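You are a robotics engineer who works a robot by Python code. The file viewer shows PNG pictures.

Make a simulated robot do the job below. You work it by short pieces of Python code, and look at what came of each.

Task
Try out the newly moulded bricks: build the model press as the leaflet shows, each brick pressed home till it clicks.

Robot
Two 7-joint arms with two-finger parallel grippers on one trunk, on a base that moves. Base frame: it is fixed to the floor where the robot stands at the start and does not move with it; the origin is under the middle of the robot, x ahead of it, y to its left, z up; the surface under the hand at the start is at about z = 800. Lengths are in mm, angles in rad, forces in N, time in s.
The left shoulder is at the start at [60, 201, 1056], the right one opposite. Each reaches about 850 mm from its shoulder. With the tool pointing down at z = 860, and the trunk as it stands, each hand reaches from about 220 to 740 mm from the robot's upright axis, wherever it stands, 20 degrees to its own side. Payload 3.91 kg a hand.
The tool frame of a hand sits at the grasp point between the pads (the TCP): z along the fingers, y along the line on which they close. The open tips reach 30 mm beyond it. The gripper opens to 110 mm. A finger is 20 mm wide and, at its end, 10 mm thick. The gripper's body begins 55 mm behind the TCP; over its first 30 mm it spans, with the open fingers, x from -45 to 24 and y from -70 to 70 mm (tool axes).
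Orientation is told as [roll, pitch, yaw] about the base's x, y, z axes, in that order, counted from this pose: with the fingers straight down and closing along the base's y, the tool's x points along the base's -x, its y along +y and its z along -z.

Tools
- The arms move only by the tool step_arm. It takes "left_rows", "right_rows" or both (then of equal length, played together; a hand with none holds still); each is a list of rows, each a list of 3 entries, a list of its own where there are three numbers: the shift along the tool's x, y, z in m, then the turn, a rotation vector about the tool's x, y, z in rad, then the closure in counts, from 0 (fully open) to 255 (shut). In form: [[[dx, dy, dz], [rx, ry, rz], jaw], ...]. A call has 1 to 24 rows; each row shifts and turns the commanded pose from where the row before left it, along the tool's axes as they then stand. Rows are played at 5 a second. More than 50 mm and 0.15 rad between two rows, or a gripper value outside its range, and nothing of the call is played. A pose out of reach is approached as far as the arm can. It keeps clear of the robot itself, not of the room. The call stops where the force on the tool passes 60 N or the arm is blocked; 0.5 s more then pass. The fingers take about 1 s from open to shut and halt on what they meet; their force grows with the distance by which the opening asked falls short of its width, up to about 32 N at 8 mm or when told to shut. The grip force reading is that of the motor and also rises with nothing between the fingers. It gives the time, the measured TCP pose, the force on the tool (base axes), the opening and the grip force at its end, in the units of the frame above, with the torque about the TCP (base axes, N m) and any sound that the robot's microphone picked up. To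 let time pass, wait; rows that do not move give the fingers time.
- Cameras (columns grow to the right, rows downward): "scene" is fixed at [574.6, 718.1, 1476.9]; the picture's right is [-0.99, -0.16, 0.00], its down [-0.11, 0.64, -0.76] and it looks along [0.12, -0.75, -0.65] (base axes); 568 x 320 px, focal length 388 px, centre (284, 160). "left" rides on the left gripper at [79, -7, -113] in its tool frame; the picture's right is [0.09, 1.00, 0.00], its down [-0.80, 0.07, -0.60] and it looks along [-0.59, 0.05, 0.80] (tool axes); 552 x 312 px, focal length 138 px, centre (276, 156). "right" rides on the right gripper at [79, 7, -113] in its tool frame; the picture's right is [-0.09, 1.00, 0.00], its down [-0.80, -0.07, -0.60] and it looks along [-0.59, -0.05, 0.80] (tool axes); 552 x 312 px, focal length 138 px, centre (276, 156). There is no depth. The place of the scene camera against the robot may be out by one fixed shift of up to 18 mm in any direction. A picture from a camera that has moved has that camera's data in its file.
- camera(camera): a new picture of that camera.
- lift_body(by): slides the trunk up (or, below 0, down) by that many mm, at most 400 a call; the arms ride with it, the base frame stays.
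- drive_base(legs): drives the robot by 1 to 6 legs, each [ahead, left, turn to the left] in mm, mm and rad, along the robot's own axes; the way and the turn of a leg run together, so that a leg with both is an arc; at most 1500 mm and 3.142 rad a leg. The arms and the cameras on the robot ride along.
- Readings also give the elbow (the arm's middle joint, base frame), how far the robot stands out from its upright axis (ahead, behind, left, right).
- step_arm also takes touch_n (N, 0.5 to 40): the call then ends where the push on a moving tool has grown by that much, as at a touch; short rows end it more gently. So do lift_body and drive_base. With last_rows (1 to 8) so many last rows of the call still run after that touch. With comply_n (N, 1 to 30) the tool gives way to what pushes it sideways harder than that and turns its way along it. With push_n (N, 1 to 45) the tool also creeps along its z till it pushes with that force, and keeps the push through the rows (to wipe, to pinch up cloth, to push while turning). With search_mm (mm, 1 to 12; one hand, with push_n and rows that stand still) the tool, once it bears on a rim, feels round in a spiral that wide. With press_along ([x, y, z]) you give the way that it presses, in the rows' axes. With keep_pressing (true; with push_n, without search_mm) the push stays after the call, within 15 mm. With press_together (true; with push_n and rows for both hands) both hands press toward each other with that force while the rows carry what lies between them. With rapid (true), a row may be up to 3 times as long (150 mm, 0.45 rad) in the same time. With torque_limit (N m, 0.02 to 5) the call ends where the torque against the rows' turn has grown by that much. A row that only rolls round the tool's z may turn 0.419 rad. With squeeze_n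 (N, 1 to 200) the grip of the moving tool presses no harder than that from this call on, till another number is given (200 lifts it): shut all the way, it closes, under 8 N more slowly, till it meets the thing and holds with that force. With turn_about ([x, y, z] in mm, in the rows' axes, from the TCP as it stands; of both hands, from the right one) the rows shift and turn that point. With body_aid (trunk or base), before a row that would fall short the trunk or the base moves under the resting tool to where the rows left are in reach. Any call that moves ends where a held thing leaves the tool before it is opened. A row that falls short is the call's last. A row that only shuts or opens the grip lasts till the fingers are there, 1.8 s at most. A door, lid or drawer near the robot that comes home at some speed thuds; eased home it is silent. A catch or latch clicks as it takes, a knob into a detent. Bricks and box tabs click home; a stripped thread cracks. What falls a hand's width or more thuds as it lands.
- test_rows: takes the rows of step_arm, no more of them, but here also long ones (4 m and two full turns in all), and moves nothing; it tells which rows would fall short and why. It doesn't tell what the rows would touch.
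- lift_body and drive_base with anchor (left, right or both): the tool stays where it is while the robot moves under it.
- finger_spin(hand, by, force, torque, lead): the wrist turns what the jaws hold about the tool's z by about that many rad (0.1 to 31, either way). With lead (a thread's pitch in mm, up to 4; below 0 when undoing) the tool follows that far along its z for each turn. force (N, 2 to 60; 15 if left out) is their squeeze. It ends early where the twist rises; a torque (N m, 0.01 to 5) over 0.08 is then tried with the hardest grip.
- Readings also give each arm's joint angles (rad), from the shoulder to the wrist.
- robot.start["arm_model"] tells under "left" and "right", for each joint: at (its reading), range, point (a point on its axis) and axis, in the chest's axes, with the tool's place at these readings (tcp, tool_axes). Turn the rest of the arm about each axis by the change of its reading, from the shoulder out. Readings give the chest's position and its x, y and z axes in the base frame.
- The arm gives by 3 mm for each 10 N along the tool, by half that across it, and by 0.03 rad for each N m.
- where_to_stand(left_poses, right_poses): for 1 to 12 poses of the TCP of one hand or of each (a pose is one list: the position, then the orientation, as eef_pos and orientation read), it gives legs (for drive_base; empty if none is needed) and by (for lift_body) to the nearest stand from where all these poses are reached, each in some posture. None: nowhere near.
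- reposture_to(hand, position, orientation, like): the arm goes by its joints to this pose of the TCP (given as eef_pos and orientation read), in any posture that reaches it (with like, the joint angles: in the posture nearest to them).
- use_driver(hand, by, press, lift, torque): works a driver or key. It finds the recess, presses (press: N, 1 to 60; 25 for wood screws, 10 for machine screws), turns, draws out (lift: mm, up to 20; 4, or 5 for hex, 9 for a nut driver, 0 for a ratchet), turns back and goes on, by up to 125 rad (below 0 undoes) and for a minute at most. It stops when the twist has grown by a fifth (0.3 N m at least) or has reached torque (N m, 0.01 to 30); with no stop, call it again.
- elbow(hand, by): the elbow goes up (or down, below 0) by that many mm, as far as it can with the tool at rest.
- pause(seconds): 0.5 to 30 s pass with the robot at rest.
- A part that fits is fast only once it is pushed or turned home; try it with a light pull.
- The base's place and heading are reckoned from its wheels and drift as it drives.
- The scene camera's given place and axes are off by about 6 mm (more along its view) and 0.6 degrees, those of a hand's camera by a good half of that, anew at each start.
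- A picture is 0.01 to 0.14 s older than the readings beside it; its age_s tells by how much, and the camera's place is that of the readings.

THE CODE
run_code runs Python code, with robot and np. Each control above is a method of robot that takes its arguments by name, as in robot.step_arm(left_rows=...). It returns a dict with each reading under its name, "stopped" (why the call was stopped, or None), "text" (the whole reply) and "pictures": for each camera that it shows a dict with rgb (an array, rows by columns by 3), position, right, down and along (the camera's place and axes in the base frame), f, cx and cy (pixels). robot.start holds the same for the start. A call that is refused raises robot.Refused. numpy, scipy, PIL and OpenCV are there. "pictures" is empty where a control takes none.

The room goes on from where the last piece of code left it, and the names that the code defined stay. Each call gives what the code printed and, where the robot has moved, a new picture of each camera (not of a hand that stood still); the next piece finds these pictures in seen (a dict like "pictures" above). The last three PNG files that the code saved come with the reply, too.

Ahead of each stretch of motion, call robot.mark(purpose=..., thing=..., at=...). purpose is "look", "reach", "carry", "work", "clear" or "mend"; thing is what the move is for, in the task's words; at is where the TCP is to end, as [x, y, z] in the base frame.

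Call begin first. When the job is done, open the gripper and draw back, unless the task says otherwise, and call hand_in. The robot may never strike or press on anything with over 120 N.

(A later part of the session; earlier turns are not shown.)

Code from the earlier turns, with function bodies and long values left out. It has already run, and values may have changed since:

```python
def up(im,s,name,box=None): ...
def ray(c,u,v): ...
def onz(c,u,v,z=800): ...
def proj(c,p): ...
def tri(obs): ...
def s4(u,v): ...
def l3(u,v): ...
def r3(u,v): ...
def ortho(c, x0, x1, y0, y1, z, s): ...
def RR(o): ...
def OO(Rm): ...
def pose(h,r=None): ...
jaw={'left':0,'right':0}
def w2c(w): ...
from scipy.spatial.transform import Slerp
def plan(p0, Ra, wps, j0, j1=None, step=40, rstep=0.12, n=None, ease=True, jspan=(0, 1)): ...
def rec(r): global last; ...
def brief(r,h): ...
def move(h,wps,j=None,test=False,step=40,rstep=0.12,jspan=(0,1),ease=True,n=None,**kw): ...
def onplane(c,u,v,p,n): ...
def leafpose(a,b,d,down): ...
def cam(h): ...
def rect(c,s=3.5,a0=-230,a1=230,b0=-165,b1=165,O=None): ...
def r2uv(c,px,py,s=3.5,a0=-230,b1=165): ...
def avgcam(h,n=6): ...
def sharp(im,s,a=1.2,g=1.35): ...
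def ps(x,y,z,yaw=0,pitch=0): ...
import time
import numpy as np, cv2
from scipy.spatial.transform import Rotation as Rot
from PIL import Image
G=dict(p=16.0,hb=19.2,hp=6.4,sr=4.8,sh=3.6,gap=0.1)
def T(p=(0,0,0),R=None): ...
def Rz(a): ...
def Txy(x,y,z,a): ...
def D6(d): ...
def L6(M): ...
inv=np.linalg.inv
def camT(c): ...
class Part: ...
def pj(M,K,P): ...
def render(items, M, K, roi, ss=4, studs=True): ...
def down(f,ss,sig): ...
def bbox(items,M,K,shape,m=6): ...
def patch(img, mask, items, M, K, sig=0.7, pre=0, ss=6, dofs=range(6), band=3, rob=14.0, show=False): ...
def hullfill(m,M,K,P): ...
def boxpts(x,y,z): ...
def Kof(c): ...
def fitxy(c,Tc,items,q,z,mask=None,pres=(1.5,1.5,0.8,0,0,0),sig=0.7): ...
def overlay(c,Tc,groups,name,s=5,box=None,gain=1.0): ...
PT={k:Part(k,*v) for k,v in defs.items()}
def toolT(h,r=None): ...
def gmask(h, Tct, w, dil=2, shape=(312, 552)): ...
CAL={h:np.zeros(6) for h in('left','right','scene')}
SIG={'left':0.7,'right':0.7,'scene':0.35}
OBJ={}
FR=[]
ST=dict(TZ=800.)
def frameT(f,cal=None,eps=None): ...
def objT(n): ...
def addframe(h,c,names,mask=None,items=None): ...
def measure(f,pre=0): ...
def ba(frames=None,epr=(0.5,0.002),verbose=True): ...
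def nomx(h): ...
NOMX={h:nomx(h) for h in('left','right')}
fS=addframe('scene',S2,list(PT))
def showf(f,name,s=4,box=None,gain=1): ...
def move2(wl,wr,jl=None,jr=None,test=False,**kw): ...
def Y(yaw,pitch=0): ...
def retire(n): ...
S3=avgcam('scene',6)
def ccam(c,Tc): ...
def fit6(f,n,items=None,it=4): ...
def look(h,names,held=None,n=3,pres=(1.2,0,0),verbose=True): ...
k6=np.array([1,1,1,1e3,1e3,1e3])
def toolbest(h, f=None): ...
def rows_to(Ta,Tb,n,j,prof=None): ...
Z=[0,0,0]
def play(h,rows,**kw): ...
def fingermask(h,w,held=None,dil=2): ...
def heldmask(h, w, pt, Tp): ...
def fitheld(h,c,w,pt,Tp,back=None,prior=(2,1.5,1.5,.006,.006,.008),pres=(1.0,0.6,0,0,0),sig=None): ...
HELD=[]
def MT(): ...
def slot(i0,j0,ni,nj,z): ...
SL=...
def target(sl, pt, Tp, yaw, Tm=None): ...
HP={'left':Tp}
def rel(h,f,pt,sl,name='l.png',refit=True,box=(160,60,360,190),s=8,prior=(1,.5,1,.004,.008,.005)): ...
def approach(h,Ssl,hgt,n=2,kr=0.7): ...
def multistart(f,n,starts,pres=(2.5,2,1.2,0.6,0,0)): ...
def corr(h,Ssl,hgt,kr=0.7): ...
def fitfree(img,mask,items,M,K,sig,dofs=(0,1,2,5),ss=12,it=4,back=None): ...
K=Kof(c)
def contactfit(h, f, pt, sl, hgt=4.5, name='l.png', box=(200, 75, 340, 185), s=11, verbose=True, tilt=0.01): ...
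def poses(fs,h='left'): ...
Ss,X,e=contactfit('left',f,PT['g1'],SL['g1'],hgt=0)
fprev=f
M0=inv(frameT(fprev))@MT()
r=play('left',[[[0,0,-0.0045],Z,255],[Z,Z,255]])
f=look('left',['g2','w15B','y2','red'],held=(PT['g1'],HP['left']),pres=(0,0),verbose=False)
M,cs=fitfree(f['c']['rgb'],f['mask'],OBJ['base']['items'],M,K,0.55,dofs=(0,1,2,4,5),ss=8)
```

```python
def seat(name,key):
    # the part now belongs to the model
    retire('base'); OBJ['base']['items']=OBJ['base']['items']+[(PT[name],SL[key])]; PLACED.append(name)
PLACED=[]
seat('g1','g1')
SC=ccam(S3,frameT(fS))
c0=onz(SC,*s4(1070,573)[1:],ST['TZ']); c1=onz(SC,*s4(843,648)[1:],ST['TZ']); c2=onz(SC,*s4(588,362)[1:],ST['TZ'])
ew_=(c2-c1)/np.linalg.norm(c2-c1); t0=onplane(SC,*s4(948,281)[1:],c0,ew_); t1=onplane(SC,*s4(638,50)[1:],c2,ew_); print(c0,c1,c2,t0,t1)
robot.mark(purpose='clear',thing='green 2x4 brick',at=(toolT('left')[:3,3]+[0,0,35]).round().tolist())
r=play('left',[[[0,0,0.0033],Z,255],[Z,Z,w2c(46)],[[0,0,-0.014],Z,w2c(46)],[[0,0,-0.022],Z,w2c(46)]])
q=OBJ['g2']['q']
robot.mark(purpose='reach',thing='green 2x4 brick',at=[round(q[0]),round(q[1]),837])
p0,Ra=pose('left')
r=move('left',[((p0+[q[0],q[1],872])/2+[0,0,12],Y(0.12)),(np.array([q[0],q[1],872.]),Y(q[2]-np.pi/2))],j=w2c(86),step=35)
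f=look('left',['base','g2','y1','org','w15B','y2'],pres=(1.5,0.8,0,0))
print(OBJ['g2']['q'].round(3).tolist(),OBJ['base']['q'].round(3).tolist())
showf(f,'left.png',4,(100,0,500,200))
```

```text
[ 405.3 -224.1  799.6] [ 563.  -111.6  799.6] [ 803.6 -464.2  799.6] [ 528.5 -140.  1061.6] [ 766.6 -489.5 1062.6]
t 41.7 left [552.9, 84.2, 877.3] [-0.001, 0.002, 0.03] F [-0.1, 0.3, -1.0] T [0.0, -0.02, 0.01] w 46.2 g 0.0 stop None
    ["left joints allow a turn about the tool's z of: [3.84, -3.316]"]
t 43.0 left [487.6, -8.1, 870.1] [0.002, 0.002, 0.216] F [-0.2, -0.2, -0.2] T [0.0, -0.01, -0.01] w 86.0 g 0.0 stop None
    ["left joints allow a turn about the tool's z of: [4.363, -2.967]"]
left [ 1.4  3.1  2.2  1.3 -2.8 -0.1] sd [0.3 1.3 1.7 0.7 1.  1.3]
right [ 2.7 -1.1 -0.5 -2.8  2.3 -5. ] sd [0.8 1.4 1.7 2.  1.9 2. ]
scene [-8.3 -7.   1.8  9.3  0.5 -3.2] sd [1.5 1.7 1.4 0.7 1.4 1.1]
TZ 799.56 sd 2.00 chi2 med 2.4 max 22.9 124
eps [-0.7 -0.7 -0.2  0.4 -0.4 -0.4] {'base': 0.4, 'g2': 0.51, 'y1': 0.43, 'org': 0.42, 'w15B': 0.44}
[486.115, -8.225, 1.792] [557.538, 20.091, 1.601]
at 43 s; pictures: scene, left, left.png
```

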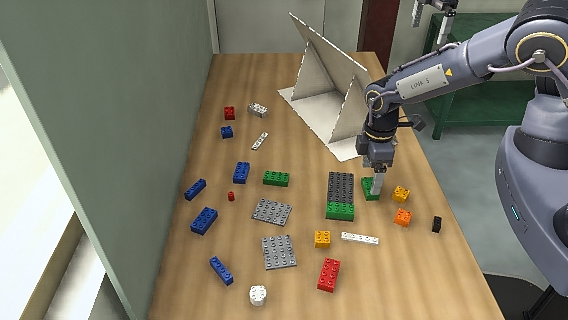

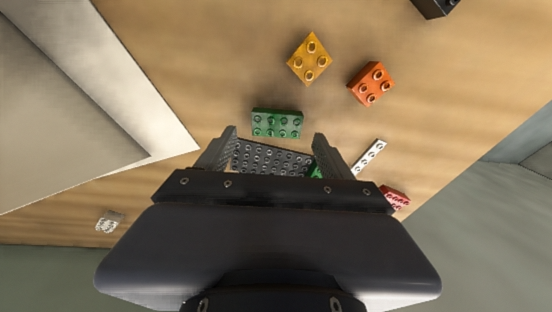

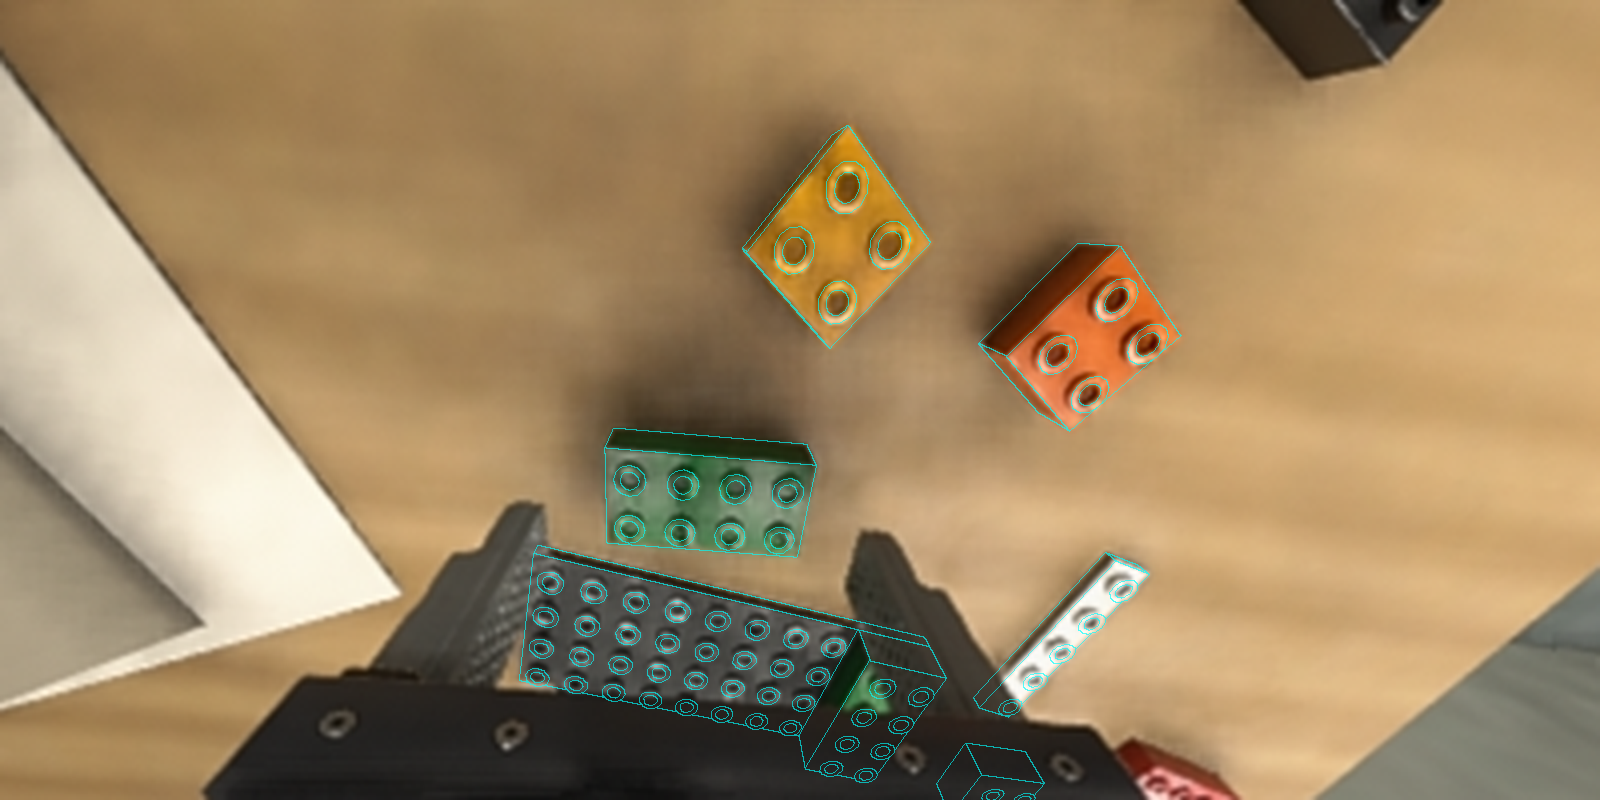

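```python
def grip(h,name,f,yaw,zt,others,sq=None,pitch=0,off=(0,0),**kw):
    q=OBJ[name]['q']; Rg=Y(yaw,pitch)
    # the point 25 mm beyond the TCP is put over the part's middle
    pg=np.array([q[0],q[1],ST['TZ']+zt])+Y(yaw)@[off[0],off[1],0]-(Rg[:,2]*25-np.array([0,0,-25.]))
    r=play(h,rows_to(toolbest(h,f),T(pg,Rg),3,jaw[h],[1.2,1,0.5])+[[Z,Z,255]],**kw)
    return inhand(h,name,others)
def inhand(h,name,others,png='g.png'):
    pt=PT[name]; X=inv(toolT(h))@objT(name)
    # the fingers centre the part and square it
    a=np.arctan2(X[1,0],X[0,0]); k=np.round(a/(np.pi/2)); 
    if not (pt.rnd): X=T(X[:3,3],Rz(k*np.pi/2-a)@X[:3,:3])
    X[1,3]=0
    f=look(h,others,held=(pt,X),pres=(0.6,0),verbose=False)
    Tt=frameT(f)@inv(NOMX[h]@D6(CAL[h])); W=Tt@X
    X=inv(Tt)@Txy(W[0,3],W[1,3],ST['TZ'],np.arctan2(W[1,0],W[0,0]))
    X,cost,sd=fitheld(h,f['c'],f['w'],pt,X,prior=(2,2,0.05,.002,.002,.05 if pt.rnd else .01),pres=(1.2,0.6,0,0,0))
    HP[h]=X; print('held',name,'in tool',X[:3,3].round(2).tolist(),'turn %.3f'%np.arctan2(X[1,0],X[0,0]),'cost %.2f'%cost,'tool z %.1f'%Tt[2,3])
    overlay(f['c'],NOMX[h]@D6(CAL[h]),[([(pt,np.eye(4))],X)],png,7,(216,85,336,180),1.2)
    return f
def carry(h,name,key,yaw,hover=13,lift=25,arc=45,via=None,thing=None,step=35):
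    Tt=target(SL[key],PT[name],HP[h],yaw); p0,Ra=pose(h); Rb=Tt[:3,:3]; pb=Tt[:3,3]+[0,0,hover]
    robot.mark(purpose='carry',thing=thing or name,at=Tt[:3,3].round().tolist())
    Rm=Slerp([0,1],Rot.from_matrix(np.array([Ra,Rb])))(0.55).as_matrix()
    mid=(p0+pb)/2; mid[2]=max(p0[2]+arc,pb[2]+12)
    wps=[(p0+[0,0,lift],Ra)]+(via or [(mid,Rm)])+[(pb,Rb)]
    print('target',Tt[:3,3],OO(Rb)*1e3)
    return move(h,wps,step=step,rstep=0.13)
q=OBJ['g2']['q']
f=grip('left','g2',f,q[2]-np.pi/2,36,['base','y1','org','w15B'])
```

```text
t 45.2 left [486.9, -7.3, 838.1] [-0.003, -0.003, 0.225] F [0.3, 0.3, 1.5] T [-0.07, -0.01, 0.0] w 62.4 g 31.7 stop None
    ["left joints allow a turn about the tool's z of: [4.363, -2.967]"]
held g2 in tool [-0.37, 0.53, 39.13] turn 1.575 cost 0.40 tool z 838.7
at 45 s; pictures: scene, left, g.png
```

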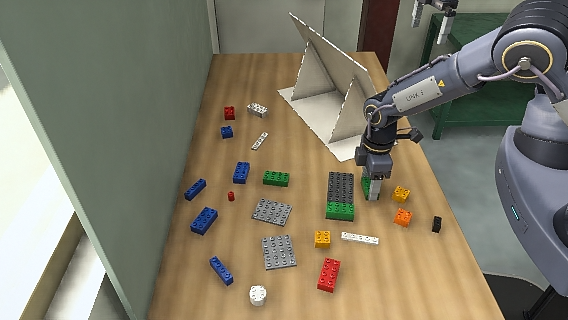

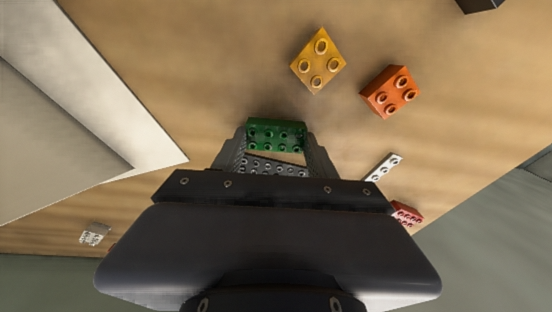

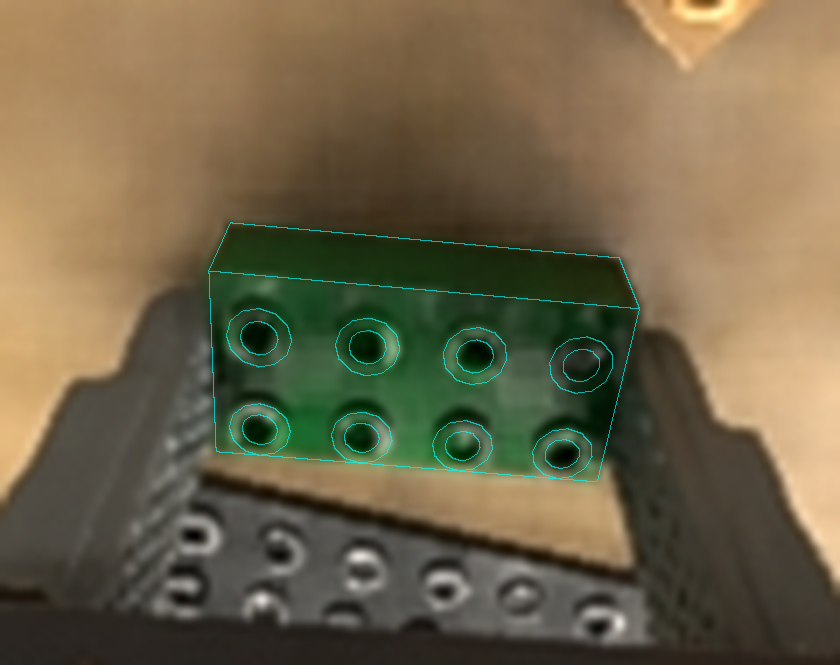

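```python
def gauge(h,name,key,others,png='l.png',box=(190,40,370,185),s=8,hgt=None,ms=False):
    # model and held part in one picture; the part's depth in the hand is kept as measured at the grip
    pt=PT[name]; f=look(h,['base']+others,held=(pt,HP[h]),pres=(1,0) if not ms else (2,1.5,1,0),verbose=False)
    Tct=NOMX[h]@D6(CAL[h]); c=f['c']; K=Kof(c)
    Mm=inv(frameT(f))@MT(); items=f['items']['base']; M0=Mm.copy()
    mk=fingermask(h,f['w'],(pt,HP[h]),dil=1)
    Wp=np.diag(1/np.array([2,2,0.3,.0015,.0015,.02])**2)
    for pre in (0.7,0,0,0):
        o=patch(c['rgb'],mk,items,Mm,K,sig=SIG[h],pre=pre,ss=8)
        Mm=Mm@D6(np.linalg.solve(o[0]+Wp,o[1]-Wp@L6(inv(M0)@Mm)))
    Tp,cost,sd=fitheld(h,c,f['w'],pt,HP[h],back=(items,Mm),prior=(1,1,0.04,.002,.002,.01),pres=(0.6,0,0))
    dh=L6(inv(HP[h])@Tp); HP[h]=Tp; Tm=Tct@Mm
    Ss=min([Tm@SL[key]@Txy(0,0,0,k*np.pi/2) for k in (range(4) if pt.nx==pt.ny else (0,2))],key=lambda S_:abs(L6(inv(S_)@Tp)[5]))
    e=L6(inv(Ss)@Tp); et=Ss[:3,:3]@e[:3]; 
    print('model refit',L6(inv(M0)@Mm)*k6,round(o[2],2),'| held change',dh*k6,round(cost,2))
    print('  OFF SLOT: tool x %.2f  tool y %.2f  height %.2f | tilt %.1f %.1f  turn %.1f mrad'%(et[0],et[1],e[2],*(e[3:]*1e3)))
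    if png:
        a=overlay(c,Tct,[(items,Tm)],None,s,box,1.25); b=overlay(c,Tct,[([(pt,np.eye(4))],Tp)],None,s,box,1.25)
        hm=render([(pt,np.eye(4))],inv(Tct)@Tp,K,box,s)>0; hm=cv2.dilate(hm.astype(np.uint8),np.ones((3,3),np.uint8))>0
        keep=cv2.resize(mk[box[1]:box[3],box[0]:box[2]].astype(np.uint8),None,fx=s,fy=s,interpolation=cv2.INTER_NEAREST)>0
        a[hm|~keep]=b[hm|~keep]; Image.fromarray(a).save(png)
    return f,Ss,e
Tt=target(SL['g2'],PT['g2'],HP['left'],-1.54); p0,Ra=pose('left')
move('left',[(p0+[0,0,25],Ra),((p0+Tt[:3,3])/2+[0,0,40],Y(-0.75)),(Tt[:3,3]+[0,0,13],Tt[:3,:3])],test=True)
r=carry('left','g2','g2',-1.54,thing='green 2x4 brick',arc=40)
f,Ss,e=gauge('left','g2','g2',['w15B','y2','g3','y1','org'],box=(190,0,370,185))
```

```text
18 every row is in reach
target [559.3 -43.4 845. ] [   -4.5    -0.  -1536.6]
t 49.1 left [559.3, -43.8, 857.8] [0.0, 0.001, -1.54] F [-0.7, -0.1, -0.4] T [0.0, -0.02, -0.02] w 62.4 g 31.6 stop None
    ["left joints allow a turn about the tool's z of: [2.443, -4.363]"]
model refit [-0.2  0.8 -0.   0.6  1.4 -3.9] 0.62 | held change [ 0.3  0.8  0.  -0.6  0.5  0. ] 0.25
  OFF SLOT: tool x 1.25  tool y 2.02  height 11.23 | tilt 2.4 -9.2  turn -0.2 mrad
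at 49 s; pictures: scene, left, l.png
```

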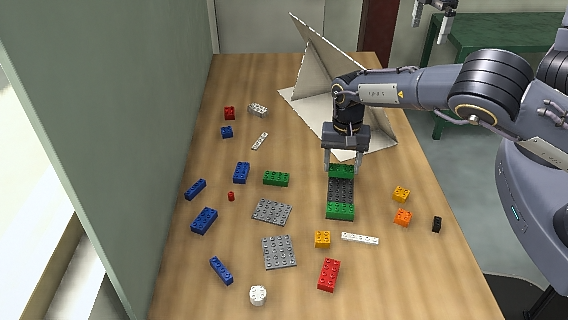

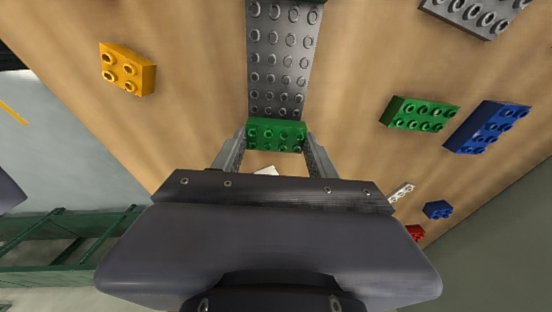

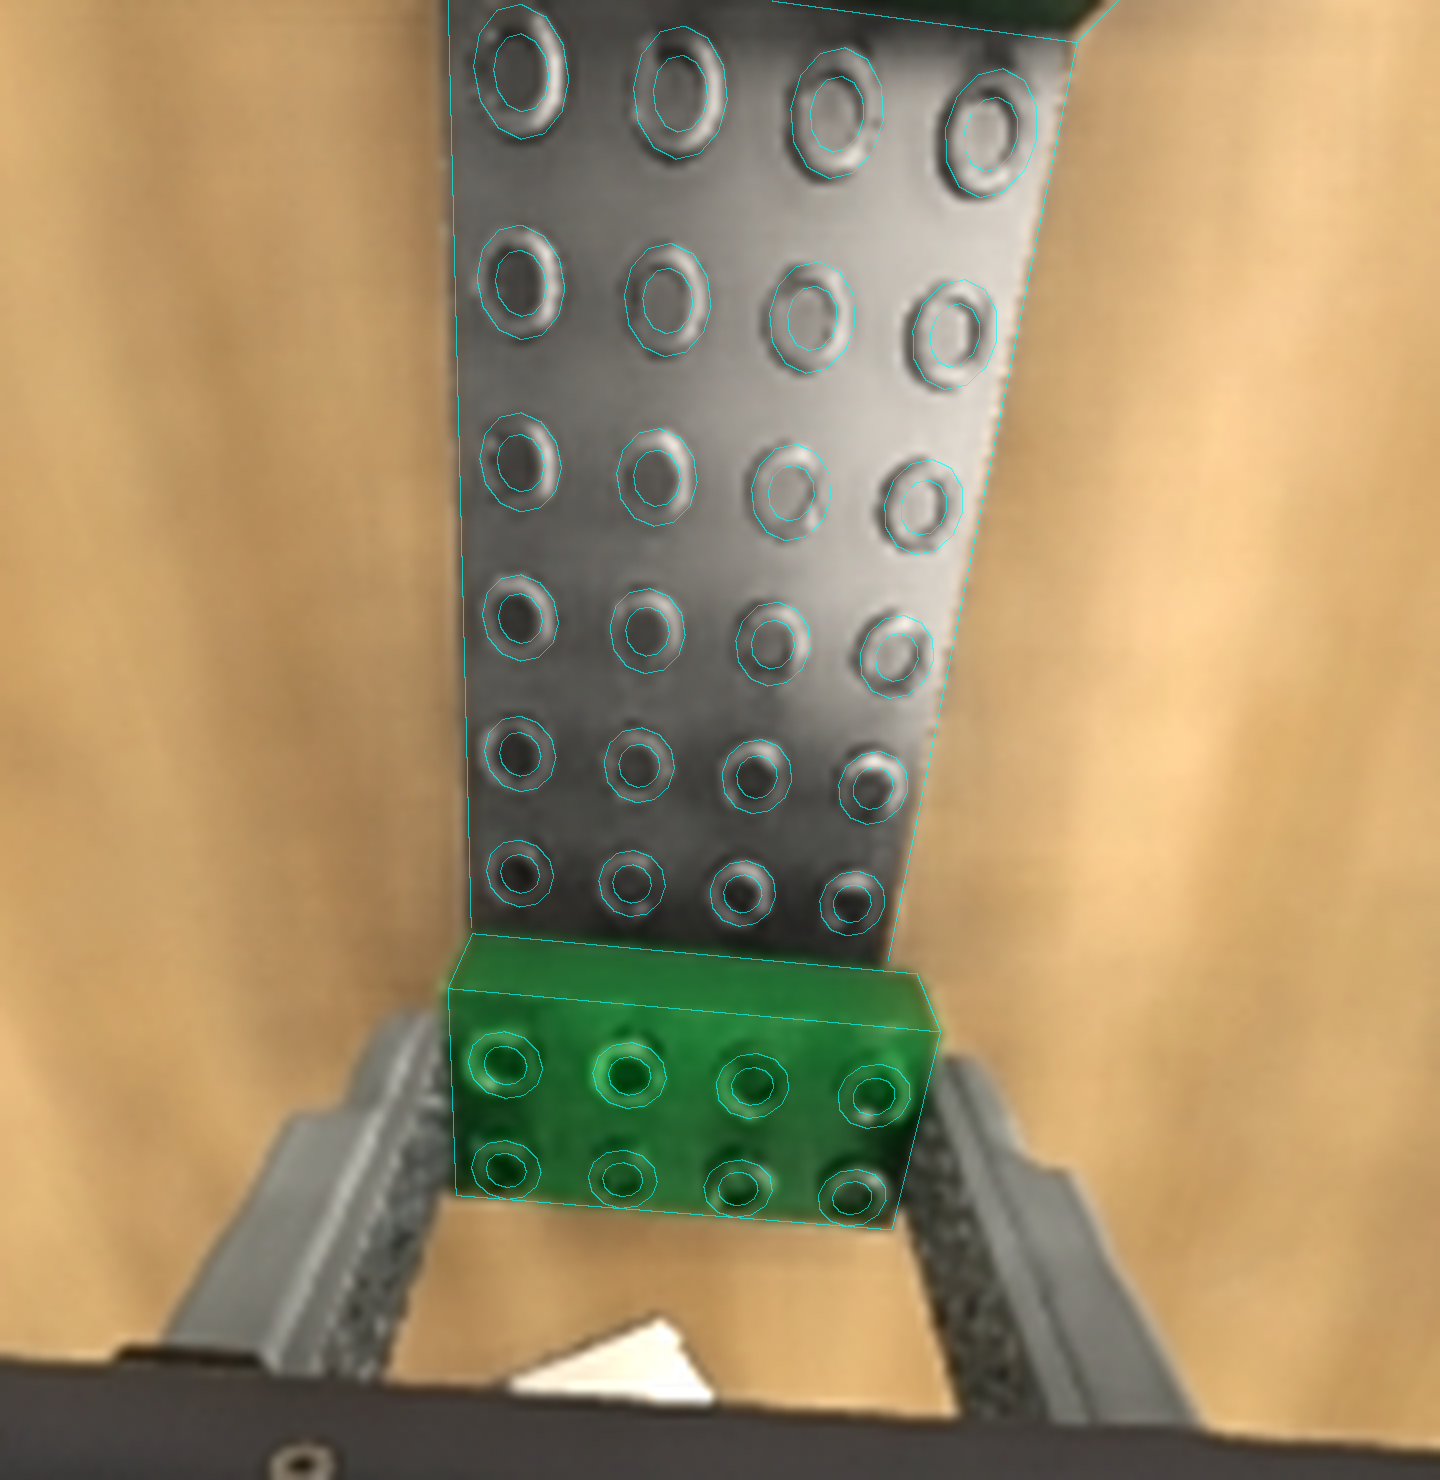

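```python
src3=r'''
NL=24
_cache={}
def geom(items):
    key=(tuple((pt.name,)+tuple(np.round(Tp[:3].ravel(),2)) for pt,Tp in items),tuple(G.values()))
    if key in _cache: return _cache[key]
    out=[]
    for k,(pt,Tp) in enumerate(items):
        body,ring,st=pt.prisms(); keep=[]
        for c in st:
            w=Tp@[c[0],c[1],pt.h+2,1]; hid=False
            for p2,T2 in items:
                l=inv(T2)@w
                if 0<l[2]<p2.h and abs(l[0])<p2.nx*8 and abs(l[1])<p2.ny*8: hid=True;break
            if not hid: keep.append(c)
        out.append((body,ring,np.array(keep).reshape(-1,2)))
    if len(_cache)>300: _cache.clear()
    _cache[key]=out; return out
def render(items,M,K,roi,ss=4,studs=True):
    x0,y0,x1,y1=roi; lab=np.zeros(((y1-y0)*ss,(x1-x0)*ss),np.uint16); off=np.array([x0,y0]); jobs=[]
    def px(Mp,P): return np.clip((pj(Mp,K,P)-off)*ss-0.5,-20000,20000)*16
    F=cv2.fillConvexPoly
    for k,((pt,Tp),(body,ring,st)) in enumerate(zip(items,geom(items))):
        Mp=M@Tp; cl=inv(Mp)[:3,3]; zt=round(Tp[2,3]+pt.h,1); n=len(body); l0=1+k*NL
        uv=np.round(px(Mp,np.r_[np.c_[body,np.zeros(n)],np.c_[body,np.full(n,pt.h)]])).astype(np.int32)
        e=np.roll(body,-1,0)-body; vis=((cl[:2]-body)*np.c_[e[:,1],-e[:,0]]).sum(1)>0; ns=8 if pt.rnd else 4
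        ps=[(uv[[i,(i+1)%n,(i+1)%n+n,i+n]],l0+1+i*ns//n) for i in np.nonzero(vis)[0]]+[(uv[n:],l0)]
        jobs.append((zt,0,-np.linalg.norm(cl[:2]-np.clip(cl[:2],body.min(0),body.max(0))),ps))
        if not studs or len(st)==0: continue
        m=len(st); rr=ring[None]+st[:,None]; hh=ring[None]*G['hr']/G['sr']+st[:,None]
        Z_=lambda a,z: np.concatenate([a,np.full(a.shape[:-1]+(1,),z)],-1)
        lo=np.round(px(Mp,Z_(rr,pt.h))).astype(np.int32); hi=np.round(px(Mp,Z_(rr,pt.h+G['sh']))).astype(np.int32)
        hof=px(Mp,Z_(hh,pt.h+G['sh'])); flf=px(Mp,Z_(hh,pt.h+0.5)); ho=np.round(hof).astype(np.int32); ce=np.round(px(Mp,Z_(st,pt.h+G['sh']))).astype(np.int32)
        e=np.roll(ring,-1,0)-ring; nr=np.c_[e[:,1],-e[:,0]]
        for s in range(m):
            if hi[s,:,0].max()<-300 or hi[s,:,1].max()<-300 or hi[s,:,0].min()>lab.shape[1]*16+300 or hi[s,:,1].min()>lab.shape[0]*16+300: continue
            vis=((cl[:2]-rr[s])*nr).sum(1)>0; L_=lo[s];H_=hi[s]
            ps=[(np.array([L_[i],L_[(i+1)%12],H_[(i+1)%12],H_[i]]),l0+15+i//2) for i in np.nonzero(vis)[0]]
            ps+=[(np.array([ce[s],H_[2*i],H_[2*i+1],H_[(2*i+2)%12]]),l0+9+i) for i in range(6)]
            ps.append((ho[s],l0+21))
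            a,ip=cv2.intersectConvexConvex(hof[s].astype(np.float32),flf[s].astype(np.float32))
            if a>0 and ip is not None: ps.append((np.round(ip.reshape(-1,2)).astype(np.int32),l0+22))
            jobs.append((zt,1,-np.linalg.norm(cl[:2]-st[s]),ps))
    jobs.sort(key=lambda j:j[:3])
    for j in jobs:
        for p,l in j[3]: F(lab,p,int(l),8,4)
    return lab
def patch(img,mask,items,M,K,sig=0.7,pre=0,ss=6,dofs=range(6),band=3,rob=12.,show=False,back=None,tile=22):
    roi=bbox(items,M,K,img.shape,m=6+int(2*pre)); x0,y0,x1,y1=roi
    if x1-x0<8 or y1-y0<8: return None
    I=img[y0:y1,x0:x1].astype(np.float32)
    if pre: I=cv2.GaussianBlur(I,(0,0),pre); ss=min(ss,4); tile=int(tile*(1+0.5*pre))
    sg=np.hypot(sig,pre)
    lab=render(items,M,K,roi,ss)
    fg=down((lab>0).astype(np.float32),ss,0); k=2*(band+int(2*pre))+1
    W=(cv2.dilate((fg>0.1).astype(np.uint8),cv2.getStructuringElement(cv2.MORPH_ELLIPSE,(k,k)))>0)&mask[y0:y1,x0:x1]
    if (W&(fg>0.5)).sum()<12: return None
    nl=1+NL*(len(items)+(len(back[0]) if back else 0))
    if back is not None:
        lb0=render(back[0],back[1],K,roi,ss); lb0=np.where(lb0>0,lb0+NL*len(items),0).astype(np.uint16)
        comb=lambda l:np.where(l>0,l,lb0)
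    else: comb=lambda l:l
    lab=comb(lab); h,w=fg.shape
    dist=np.linalg.norm(M[:3,3]); st=0.4*dist/K[0]
    rad=max(16,max(np.linalg.norm(Tp[:2,3])+8*max(pt.nx,pt.ny) for pt,Tp in items)); pert={}
    for i in dofs:
        d=np.zeros(6); d[i]=st if i<3 else st/rad*1.4
        pert[i]=(comb(render(items,M@D6(d),K,roi,ss)),comb(render(items,M@D6(-d),K,roi,ss)),2*d[i])
    ny=max(1,round(h/tile));nx=max(1,round(w/tile)); ye=np.linspace(0,h,ny+1).astype(int); xe=np.linspace(0,w,nx+1).astype(int); pad=int(2+3*sg)
    H=np.zeros((6,6));g=np.zeros(6);cs=[];SY=I.copy()
    for a0,a1 in zip(ye[:-1],ye[1:]):
      for b0,b1 in zip(xe[:-1],xe[1:]):
        A0,A1,B0,B1=max(0,a0-pad),min(h,a1+pad),max(0,b0-pad),min(w,b1+pad)
        Wt=np.zeros((A1-A0,B1-B0),bool); Wt[a0-A0:a1-A0,b0-B0:b1-B0]=W[a0:a1,b0:b1]
        if Wt.sum()<20: continue
        sl=(slice(A0*ss,A1*ss),slice(B0*ss,B1*ss)); lt=lab[sl]
        ls=[int(l) for l in np.nonzero(np.bincount(lt.ravel()))[0] if l>0]
        B=[down((lt==l).astype(np.float32),ss,sg)[Wt] for l in ls]
        kp=[i for i,b in enumerate(B) if b.sum()>0.05]; ls=[ls[i] for i in kp]; B=[B[i] for i in kp]
        if not ls: continue
        yy,xx=np.nonzero(Wt); xx=(xx-xx.mean())/tile*2; yy=(yy-yy.mean())/tile*2
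        al=down((lt>0).astype(np.float32),ss,sg)[Wt]
        top=np.zeros(nl,np.float32); sub=(np.arange(nl)-1)%NL; top[1:]=((sub==0)|((sub>=9)&(sub<15))|(sub==22))[1:]
        tp=down(top[lt],ss,sg)[Wt]
        bgs=[np.ones(len(xx)),xx,yy,xx*xx,yy*yy,xx*yy]; gb=[xx,yy,xx*xx,yy*yy,xx*yy]
        A=np.stack(B+[(1-al)*b for b in bgs]+[tp*b for b in gb],1).astype(float); y=I[A0:A1,B0:B1][Wt].astype(float); nb=len(B)
        Rg=np.eye(A.shape[1])*1e-5; own=np.array([(l-1)//NL for l in ls]); ar=np.array([b.sum() for b in B])
        for o in np.unique(own):
            ii=np.nonzero(own==o)[0]; Pm=np.eye(len(ii))-(ar[ii]/ar[ii].sum())[None]; Rg[np.ix_(ii,ii)]+=0.12*Pm.T@Pm
        for i in range(nb+1,A.shape[1]): Rg[i,i]+=0.5
        Rg[nb,nb]+=0.02; y0_=y.mean(0); y=y-y0_
        wt=np.ones(len(y))
        for it in range(3):
            N=(A*wt[:,None]).T@A+Rg; C=np.linalg.solve(N,(A*wt[:,None]).T@y); r=y-A@C
            e=np.sqrt((r**2).mean(1)); wt=1/(1+(e/rob)**2)
        cs.append(np.log1p((e/rob)**2))
        if show: SY[A0:A1,B0:B1][Wt]=A@C+y0_; continue
        lut=np.zeros((nl,4),np.float32); lut[1:,3]=1
        for o in np.unique(own): lut[1+o*NL:1+(o+1)*NL,:3]=(C[:nb][own==o]*ar[own==o,None]).sum(0)/ar[own==o].sum()
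        lut[ls,:3]=C[:nb]
        bg=np.stack(bgs,1)@C[nb:nb+6]; gr=np.stack(gb,1)@C[nb+6:]
        J=np.zeros((len(y),3,6))
        for i,(lp,lm,dd) in pert.items():
            lp=lp[sl];lm=lm[sl]; f=down(lut[lp]-lut[lm],ss,sg)[Wt]; t=down(top[lp]-top[lm],ss,sg)[Wt]
            J[:,:,i]=(f[:,:3]-f[:,3:]*bg+t[:,None]*gr)/dd
        Jf=J.reshape(len(y),18); Jf=Jf-A@np.linalg.solve(N,(A*wt[:,None]).T@Jf); J=Jf.reshape(len(y),3,6)
        s2=max((wt*e**2).sum()/wt.sum(),25)*3*4*(1+pre*pre)
        H+=np.einsum('n,nci,ncj->ij',wt,J,J)/s2; g+=np.einsum('n,nci,nc->i',wt,J,r)/s2
    if not cs: return None
    if show: return roi,I,SY,W
    cs=np.concatenate(cs); return H,g,float(cs.mean()),len(cs)
def overlay(c,Tc,groups,name,s=5,box=None,gain=1.0):
    im=c['rgb'];box=box or (0,0,im.shape[1],im.shape[0])
    big=np.array(Image.fromarray(np.clip(im[box[1]:box[3],box[0]:box[2]]*float(gain),0,255).astype(np.uint8)).resize(((box[2]-box[0])*s,(box[3]-box[1])*s),Image.LANCZOS))
    for items,Tw in groups:
        lab=render(items,inv(Tc)@Tw,Kof(c),box,s).astype(int); sub=(lab-1)%NL; base=lab-sub
        l2=np.where((sub>=9)&(sub<15),base+9,lab); l2=np.where((sub>=15)&(sub<21),base,l2); l2=np.where(sub==22,base+21,l2); l2[lab==0]=0
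        for k,(pt,_) in enumerate(items):
            if pt.rnd: l2[(base==1+k*NL)&(sub>=1)&(sub<=8)]=2+k*NL
        e=np.zeros(lab.shape,bool); e[1:]|=l2[1:]!=l2[:-1]; e[:,1:]|=l2[:,1:]!=l2[:,:-1]
        big[e]=(0.35*big[e]+0.65*np.array([0,255,255])).astype(np.uint8)
    if name: Image.fromarray(big).save(name)
    return big
'''
open('bf3.py','w').write(src3); exec(src3)
t=time.time()
mk=fingermask('left',f['w'],(PT['g2'],HP['left']),dil=1)
M0=inv(frameT(f))@MT()
M,cs=fitfree(f['c']['rgb'],mk,f['items']['base'],M0,K,0.55,dofs=(0,1,2,5),ss=8,it=5); print(L6(inv(M0)@M)*k6,cs,time.time()-t)
roi,I,SY,W=patch(f['c']['rgb'],mk,f['items']['base'],M,K,sig=0.55,ss=8,show=True,dofs=())
Image.fromarray(np.clip(np.concatenate([I,SY],1),0,255).astype(np.uint8)).resize((I.shape[1]*14,I.shape[0]*7),Image.LANCZOS).save('l.png')
fs=[g for g in FR if g.get('w') and abs(g['w']-30.8)<0.01][0]
nb=[k for k in fs['obs'] if k.startswith('base')][0]
M0=inv(frameT(fs))@objT(nb)
for it in range(4):
    o=patch(fs['c']['rgb'],fingermask('left',30.8,(PT['g1'],X),dil=1),fs['items'][nb],M0,K,sig=.55,ss=8); M0=M0@D6(np.linalg.solve(o[0]+np.diag(1/np.array([2,2,.05,.0005,.0005,.02])**2),o[1]))
M1=M0@SL['g1']; 
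M2,cs=fitfree(fs['c']['rgb'],heldmask('left',30.8,PT['g1'],X),[(PT['g1'],np.eye(4))],M1,K,.55,dofs=(0,1,5),ss=10,back=(fs['items'][nb],M0))
print('seated brick, should be 0:',np.round(L6(inv(M1)@M2)*k6,2).tolist(),cs)
```

```text
[-0.1  1.1  1.  -0.  -0.  -5.4] 0.21715478192861054 1.7199325561523438
seated brick, should be 0: [-0.02, 0.36, 0.0, -0.0, -0.0, 2.7] 0.2171013679401118
at 49 s; pictures: l.png
```

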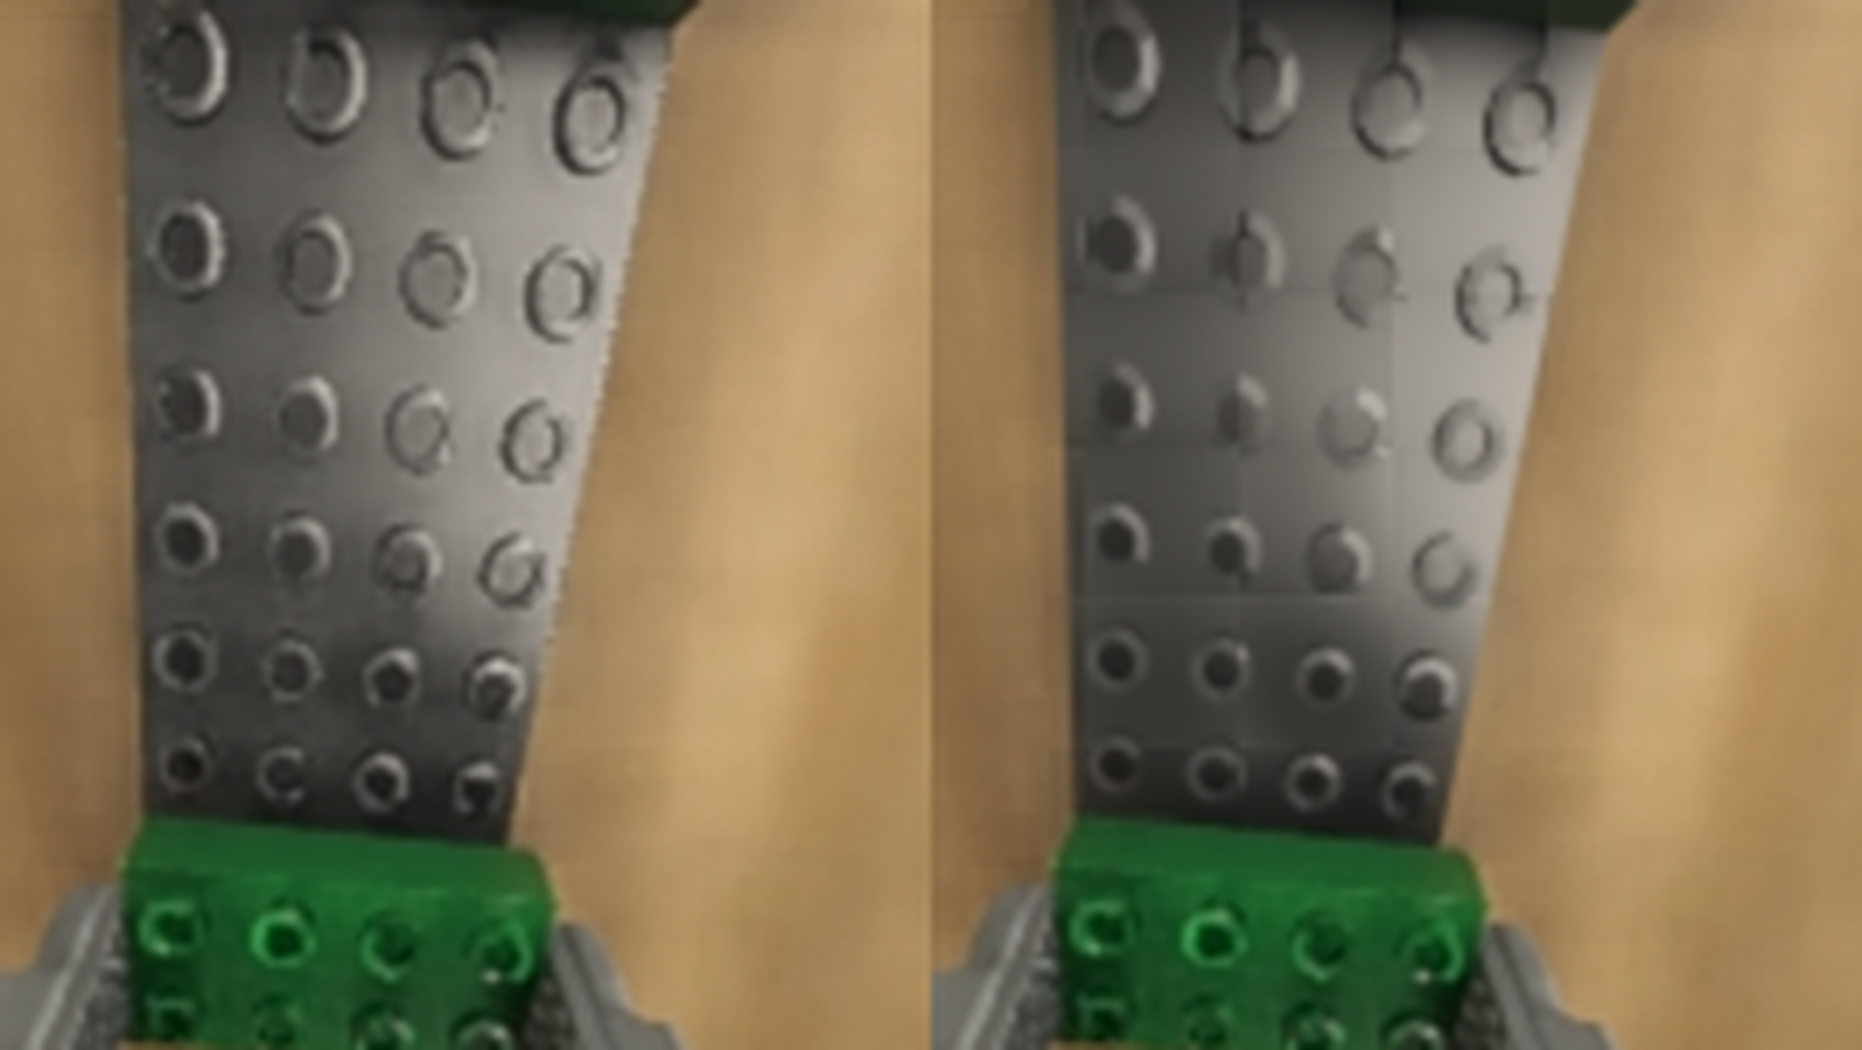

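```python
t=time.time()
HELD.clear()
Xc=inv(NOMX['left']@D6(CAL['left']))@HP['left']
HELD+= [('left',M2),('left',Xc)]
for it in range(3):
    for g in FR: measure(g)
    ba(verbose=it==2)
HP['left']=NOMX['left']@D6(CAL['left'])@Xc
print(time.time()-t)
for g in FR: print(g['h'],g['eps']*k6,{n:round(float(((o[1]@L6(inv(o[0])@inv(frameT(g))@objT(n))-o[2])**2).sum()),1) for n,o in g['obs'].items() if o is not None})
```

```text
left [ 1.1  2.   1.8  0.  -2.7  0.5] sd [0.2 1.2 1.6 0.6 0.9 1.2]
right [ 3.  -1.6 -0.7 -2.7  2.1 -5.1] sd [0.7 1.4 1.7 1.9 1.9 1.9]
scene [-5.8 -9.   1.4  7.7 -1.  -1.5] sd [1.2 1.7 1.3 0.7 1.3 1. ]
TZ 799.62 sd 2.00 chi2 med 2.8 max 25.0 131
42.314634799957275
scene [-0. -0.  0.  0. -0.  0.] {'g2': 3.3, 'g3': 6.2, 'grA': 0.7, 'grB': 0.4, 'y1': 0.7, 'y2': 1.5, 'w24': 0.7, 'b24A': 1.2, 'b24B': 0.5, 'b14A': 4.4, 'b14B': 2.7, 'red': 2.6, 'blk': 2.6, 'w15A': 0.5, 'w15B': 2.1, 'wr': 0.0, 'rr': 2.8, 'org': 0.5, 'sb': 1.6, 'sr': 2.2, 'g1#22': 4.2, 'base#24': 1.1}
left [ 0.7  0.4 -1.8  2.2 -1.2 -0.7] {'g2': 5.2, 'y1': 3.4, 'y2': 2.1, 'org': 3.3, 'blk': 13.3, 'w15B': 4.3, 'red': 8.1, 'w24': 4.6, 'g1#22': 4.4, 'base#24': 4.6}
right [ 0.2  0.1  0.1 -1.7  0.3 -0.3] {'g2': 8.7, 'y1': 1.6, 'org': 2.0, 'blk': 4.9, 'w15B': 0.9, 'red': 1.1, 'g1#22': 3.3, 'base#24': 6.2}
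scene [ 0.  0. -0. -0.  0. -0.] {'g1': 1.2}
left [ 1.3 -0.4 -0.5  0.7  1.4  2.4] {'g1': 9.5, 'g2': 2.8, 'y1': 0.3, 'org': 1.8, 'blk': 1.3, 'w15B': 1.6, 'g3': 1.7, 'b24B': 1.0, 'grB': 2.5, 'base#24': 0.9}
right [-0.1 -0.2 -0.2  1.4 -0.1 -0.3] {'g1': 2.7, 'y1': 1.2, 'org': 0.6, 'blk': 4.0}
left [0.8 0.3 0.4 1.4 0.2 1.6] {'g1': 3.6, 'g2': 7.5, 'org': 0.6, 'w15B': 9.1, 'g3': 0.8, 'y2': 1.5, 'base#24': 0.7}
left [-0.6  0.2  0.2 -1.4 -1.4 -0.2] {'g2': 3.5, 'w15B': 16.2, 'y2': 3.5, 'red': 1.5, 'base#24': 0.4}
left [ 0.4  0.   0.4 -2.3  1.   0.5] {'g2': 3.2, 'w15B': 15.1, 'y2': 5.9, 'red': 4.0, 'base#24': 1.0}
left [-0.5 -0.1  0.7 -0.3 -0.7 -1.8] {'g2': 3.1, 'w15B': 25.2, 'y2': 3.1, 'red': 2.6, 'base#25': 1.9}
left [-0.4  0.3 -0.2 -0.6 -0.  -1.5] {'g2': 2.5, 'w15B': 12.4, 'y2': 4.2, 'red': 2.8, 'base#25': 1.9}
left [-1.2 -0.2 -0.  -0.3  0.1 -1.1] {'g2': 3.8, 'w15B': 19.1, 'y2': 1.3, 'red': 1.7, 'base#25': 1.9}
left [ 0.   0.2  0.3 -1.1 -0.4 -0.8] {'g2': 4.1, 'w15B': 13.7, 'y2': 5.5, 'red': 1.2, 'base#25': 0.7}
left [ 0.3  0.4  0.5 -1.5  1.3 -0.2] {'g2': 4.5, 'w15B': 21.0, 'y2': 1.1, 'red': 4.4, 'base#25': 0.7}
left [0.4 0.  0.2 0.1 1.2 1.1] {'w15B': 6.6, 'base#24': 0.4, 'g3': 0.7, 'grB': 1.0}
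left [ 0.3  0.6  0.1 -1.5  1.   0.3] {'g2': 4.7, 'w15B': 18.6, 'y2': 2.5, 'red': 2.7, 'base#25': 4.6}
left [-0.5 -0.6 -0.7  1.  -0.6  0.4] {'g2': 3.6, 'w15B': 16.9, 'y2': 3.7, 'red': 1.9, 'base#25': 7.8}
left [ 0.1  0.3  0.5 -1.   0.5  0.7] {'g2': 2.4, 'w15B': 14.2, 'y2': 3.6, 'red': 1.8}
left [ 0.2 -0.6  0.   0.9  1.5  0.5] {'g2': 2.8, 'w15B': 17.6, 'y2': 3.3, 'red': 1.8}
left [-0.3 -0.6 -0.6  0.8 -0.8 -0.2] {'base': 2.3, 'g2': 0.6, 'y1': 3.0, 'org': 2.1, 'w15B': 12.1}
left [-0.5 -0.2  0.4  3.1 -2.5 -0.6] {'base': 6.2, 'y1': 1.1, 'org': 7.0, 'w15B': 2.6}
left [ 0.7 -0.   0.1 -0.5  1.6  0.6] {'base': 8.8, 'g3': 8.6, 'y1': 3.7}
at 49 s; pictures: none, as the robot has not moved
```

```python
def gauge(h,name,key,others,png='l.png',box=(190,40,370,185),s=8,ms=False,f=None,zs=0.04):
    pt=PT[name]
    if f is None:
        Xc=inv(NOMX[h]@D6(CAL[h]))@HP[h]
        f=look(h,['base']+others,held=(pt,HP[h]),pres=(1,0) if not ms else (2,1.5,1,0),verbose=False)
        HP[h]=NOMX[h]@D6(CAL[h])@Xc
    Tct=NOMX[h]@D6(CAL[h]); c=f['c']; K=Kof(c)
    Mm=inv(frameT(f))@MT(); items=f['items']['base']; M0=Mm.copy()
    mk=fingermask(h,f['w'],(pt,HP[h]),dil=1)
    Wp=np.diag(1/np.array([3,3,0.3,.0015,.0015,.03])**2)
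    for pre in (0.7,0,0,0):
        o=patch(c['rgb'],mk,items,Mm,K,sig=SIG[h],pre=pre,ss=8)
        Mm=Mm@D6(np.linalg.solve(o[0]+Wp,o[1]-Wp@L6(inv(M0)@Mm)))
    Tp,cost,sd=fitheld(h,c,f['w'],pt,HP[h],back=(items,Mm),prior=(1,1,zs,.002,.002,.03 if pt.rnd else .01),pres=(0.6,0,0))
    dh=L6(inv(HP[h])@Tp); HP[h]=Tp; Tm=Tct@Mm
    Ss=min([Tm@SL[key]@Txy(0,0,0,k*np.pi/2) for k in (range(4) if pt.nx==pt.ny else (0,2))],key=lambda S_:abs(L6(inv(S_)@Tp)[5]))
    e=L6(inv(Ss)@Tp); et=Ss[:3,:2]@e[:2]; f['Mm']=Mm; f['Xc']=inv(Tct)@Tp
    print('model refit',L6(inv(M0)@Mm)*k6,round(o[2],2),'| held change',dh*k6,round(cost,2))
    print('  OFF SLOT: tool x %.2f  tool y %.2f  height %.2f | tilt %.1f %.1f  turn %.1f mrad'%(et[0],et[1],e[2],*(e[3:]*1e3)))
    if png:
        a=overlay(c,Tct,[(items,Tm)],None,s,box,1.25); b=overlay(c,Tct,[([(pt,np.eye(4))],Tp)],None,s,box,1.25)
        hm=render([(pt,np.eye(4))],inv(Tct)@Tp,K,box,s)>0; hm=cv2.dilate(hm.astype(np.uint8),np.ones((3,3),np.uint8))>0
        keep=cv2.resize(mk[box[1]:box[3],box[0]:box[2]].astype(np.uint8),None,fx=s,fy=s,interpolation=cv2.INTER_NEAREST)>0
        a[hm|~keep]=b[hm|~keep]; Image.fromarray(a).save(png)
    return f,Ss,e
for g in FR:
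    if g['h']=='left': g['obs'].pop('w15B',None)
ba(verbose=False); HP['left']=NOMX['left']@D6(CAL['left'])@Xc
f,Ss,e=gauge('left','g2','g2',[],f=f,png=None)
def land(h,Ss,hgt=5.5,push=3,n=3):
    # one sideways-and-down step to just over the studs, then a light touch
    D=corr(h,Ss,hgt,kr=0.6)
    play(h,rows_to(np.eye(4),D,2,255,[1.3,1]))
    r=play(h,[[Z,Z,255]]*n,push_n=push); print(r.get(h+'_mean force')); return r
robot.mark(purpose='carry',thing='green 2x4 brick',at=(toolT('left')[:3,3]-[0,0,e[2]]).round().tolist())
r=land('left',Ss)
f,Ss,e=gauge('left','g2','g2',['g3','y1'])
```

```text
model refit [ 0.1  0.4  0.4  1.1  0.  -4.5] 0.22 | held change [-0.   0.1  0.  -1.1  0.2  0.4] 0.19
  OFF SLOT: tool x 1.28  tool y 2.39  height 10.62 | tilt -2.5 -10.3  turn 1.5 mrad
t 50.0 left [558.1, -44.0, 853.1] [-0.01, 0.001, -1.54] F [0.0, 0.4, 0.0] T [-0.04, -0.02, -0.02] w 62.4 g 32.1 stop None
    ["left joints allow a turn about the tool's z of: [2.443, -4.363]"]
t 50.8 left [557.8, -44.0, 848.4] [-0.01, 0.003, -1.54] F [0.5, 0.2, 0.5] T [-0.01, 0.01, -0.01] w 62.4 g 31.9 stop None
    ["left joints allow a turn about the tool's z of: [2.443, -4.363]"]
[0.05, -0.02, -0.17]
model refit [ 0.1  0.1  0.5  0.8 -0.7 -2.8] 0.19 | held change [ 0.  -0.   0.  -2.4 -0.2  0.6] 0.13
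  OFF SLOT: tool x 0.03  tool y 0.49  height 2.67 | tilt -4.0 2.0  turn 1.0 mrad
at 51 s; pictures: scene, left, l.png
```

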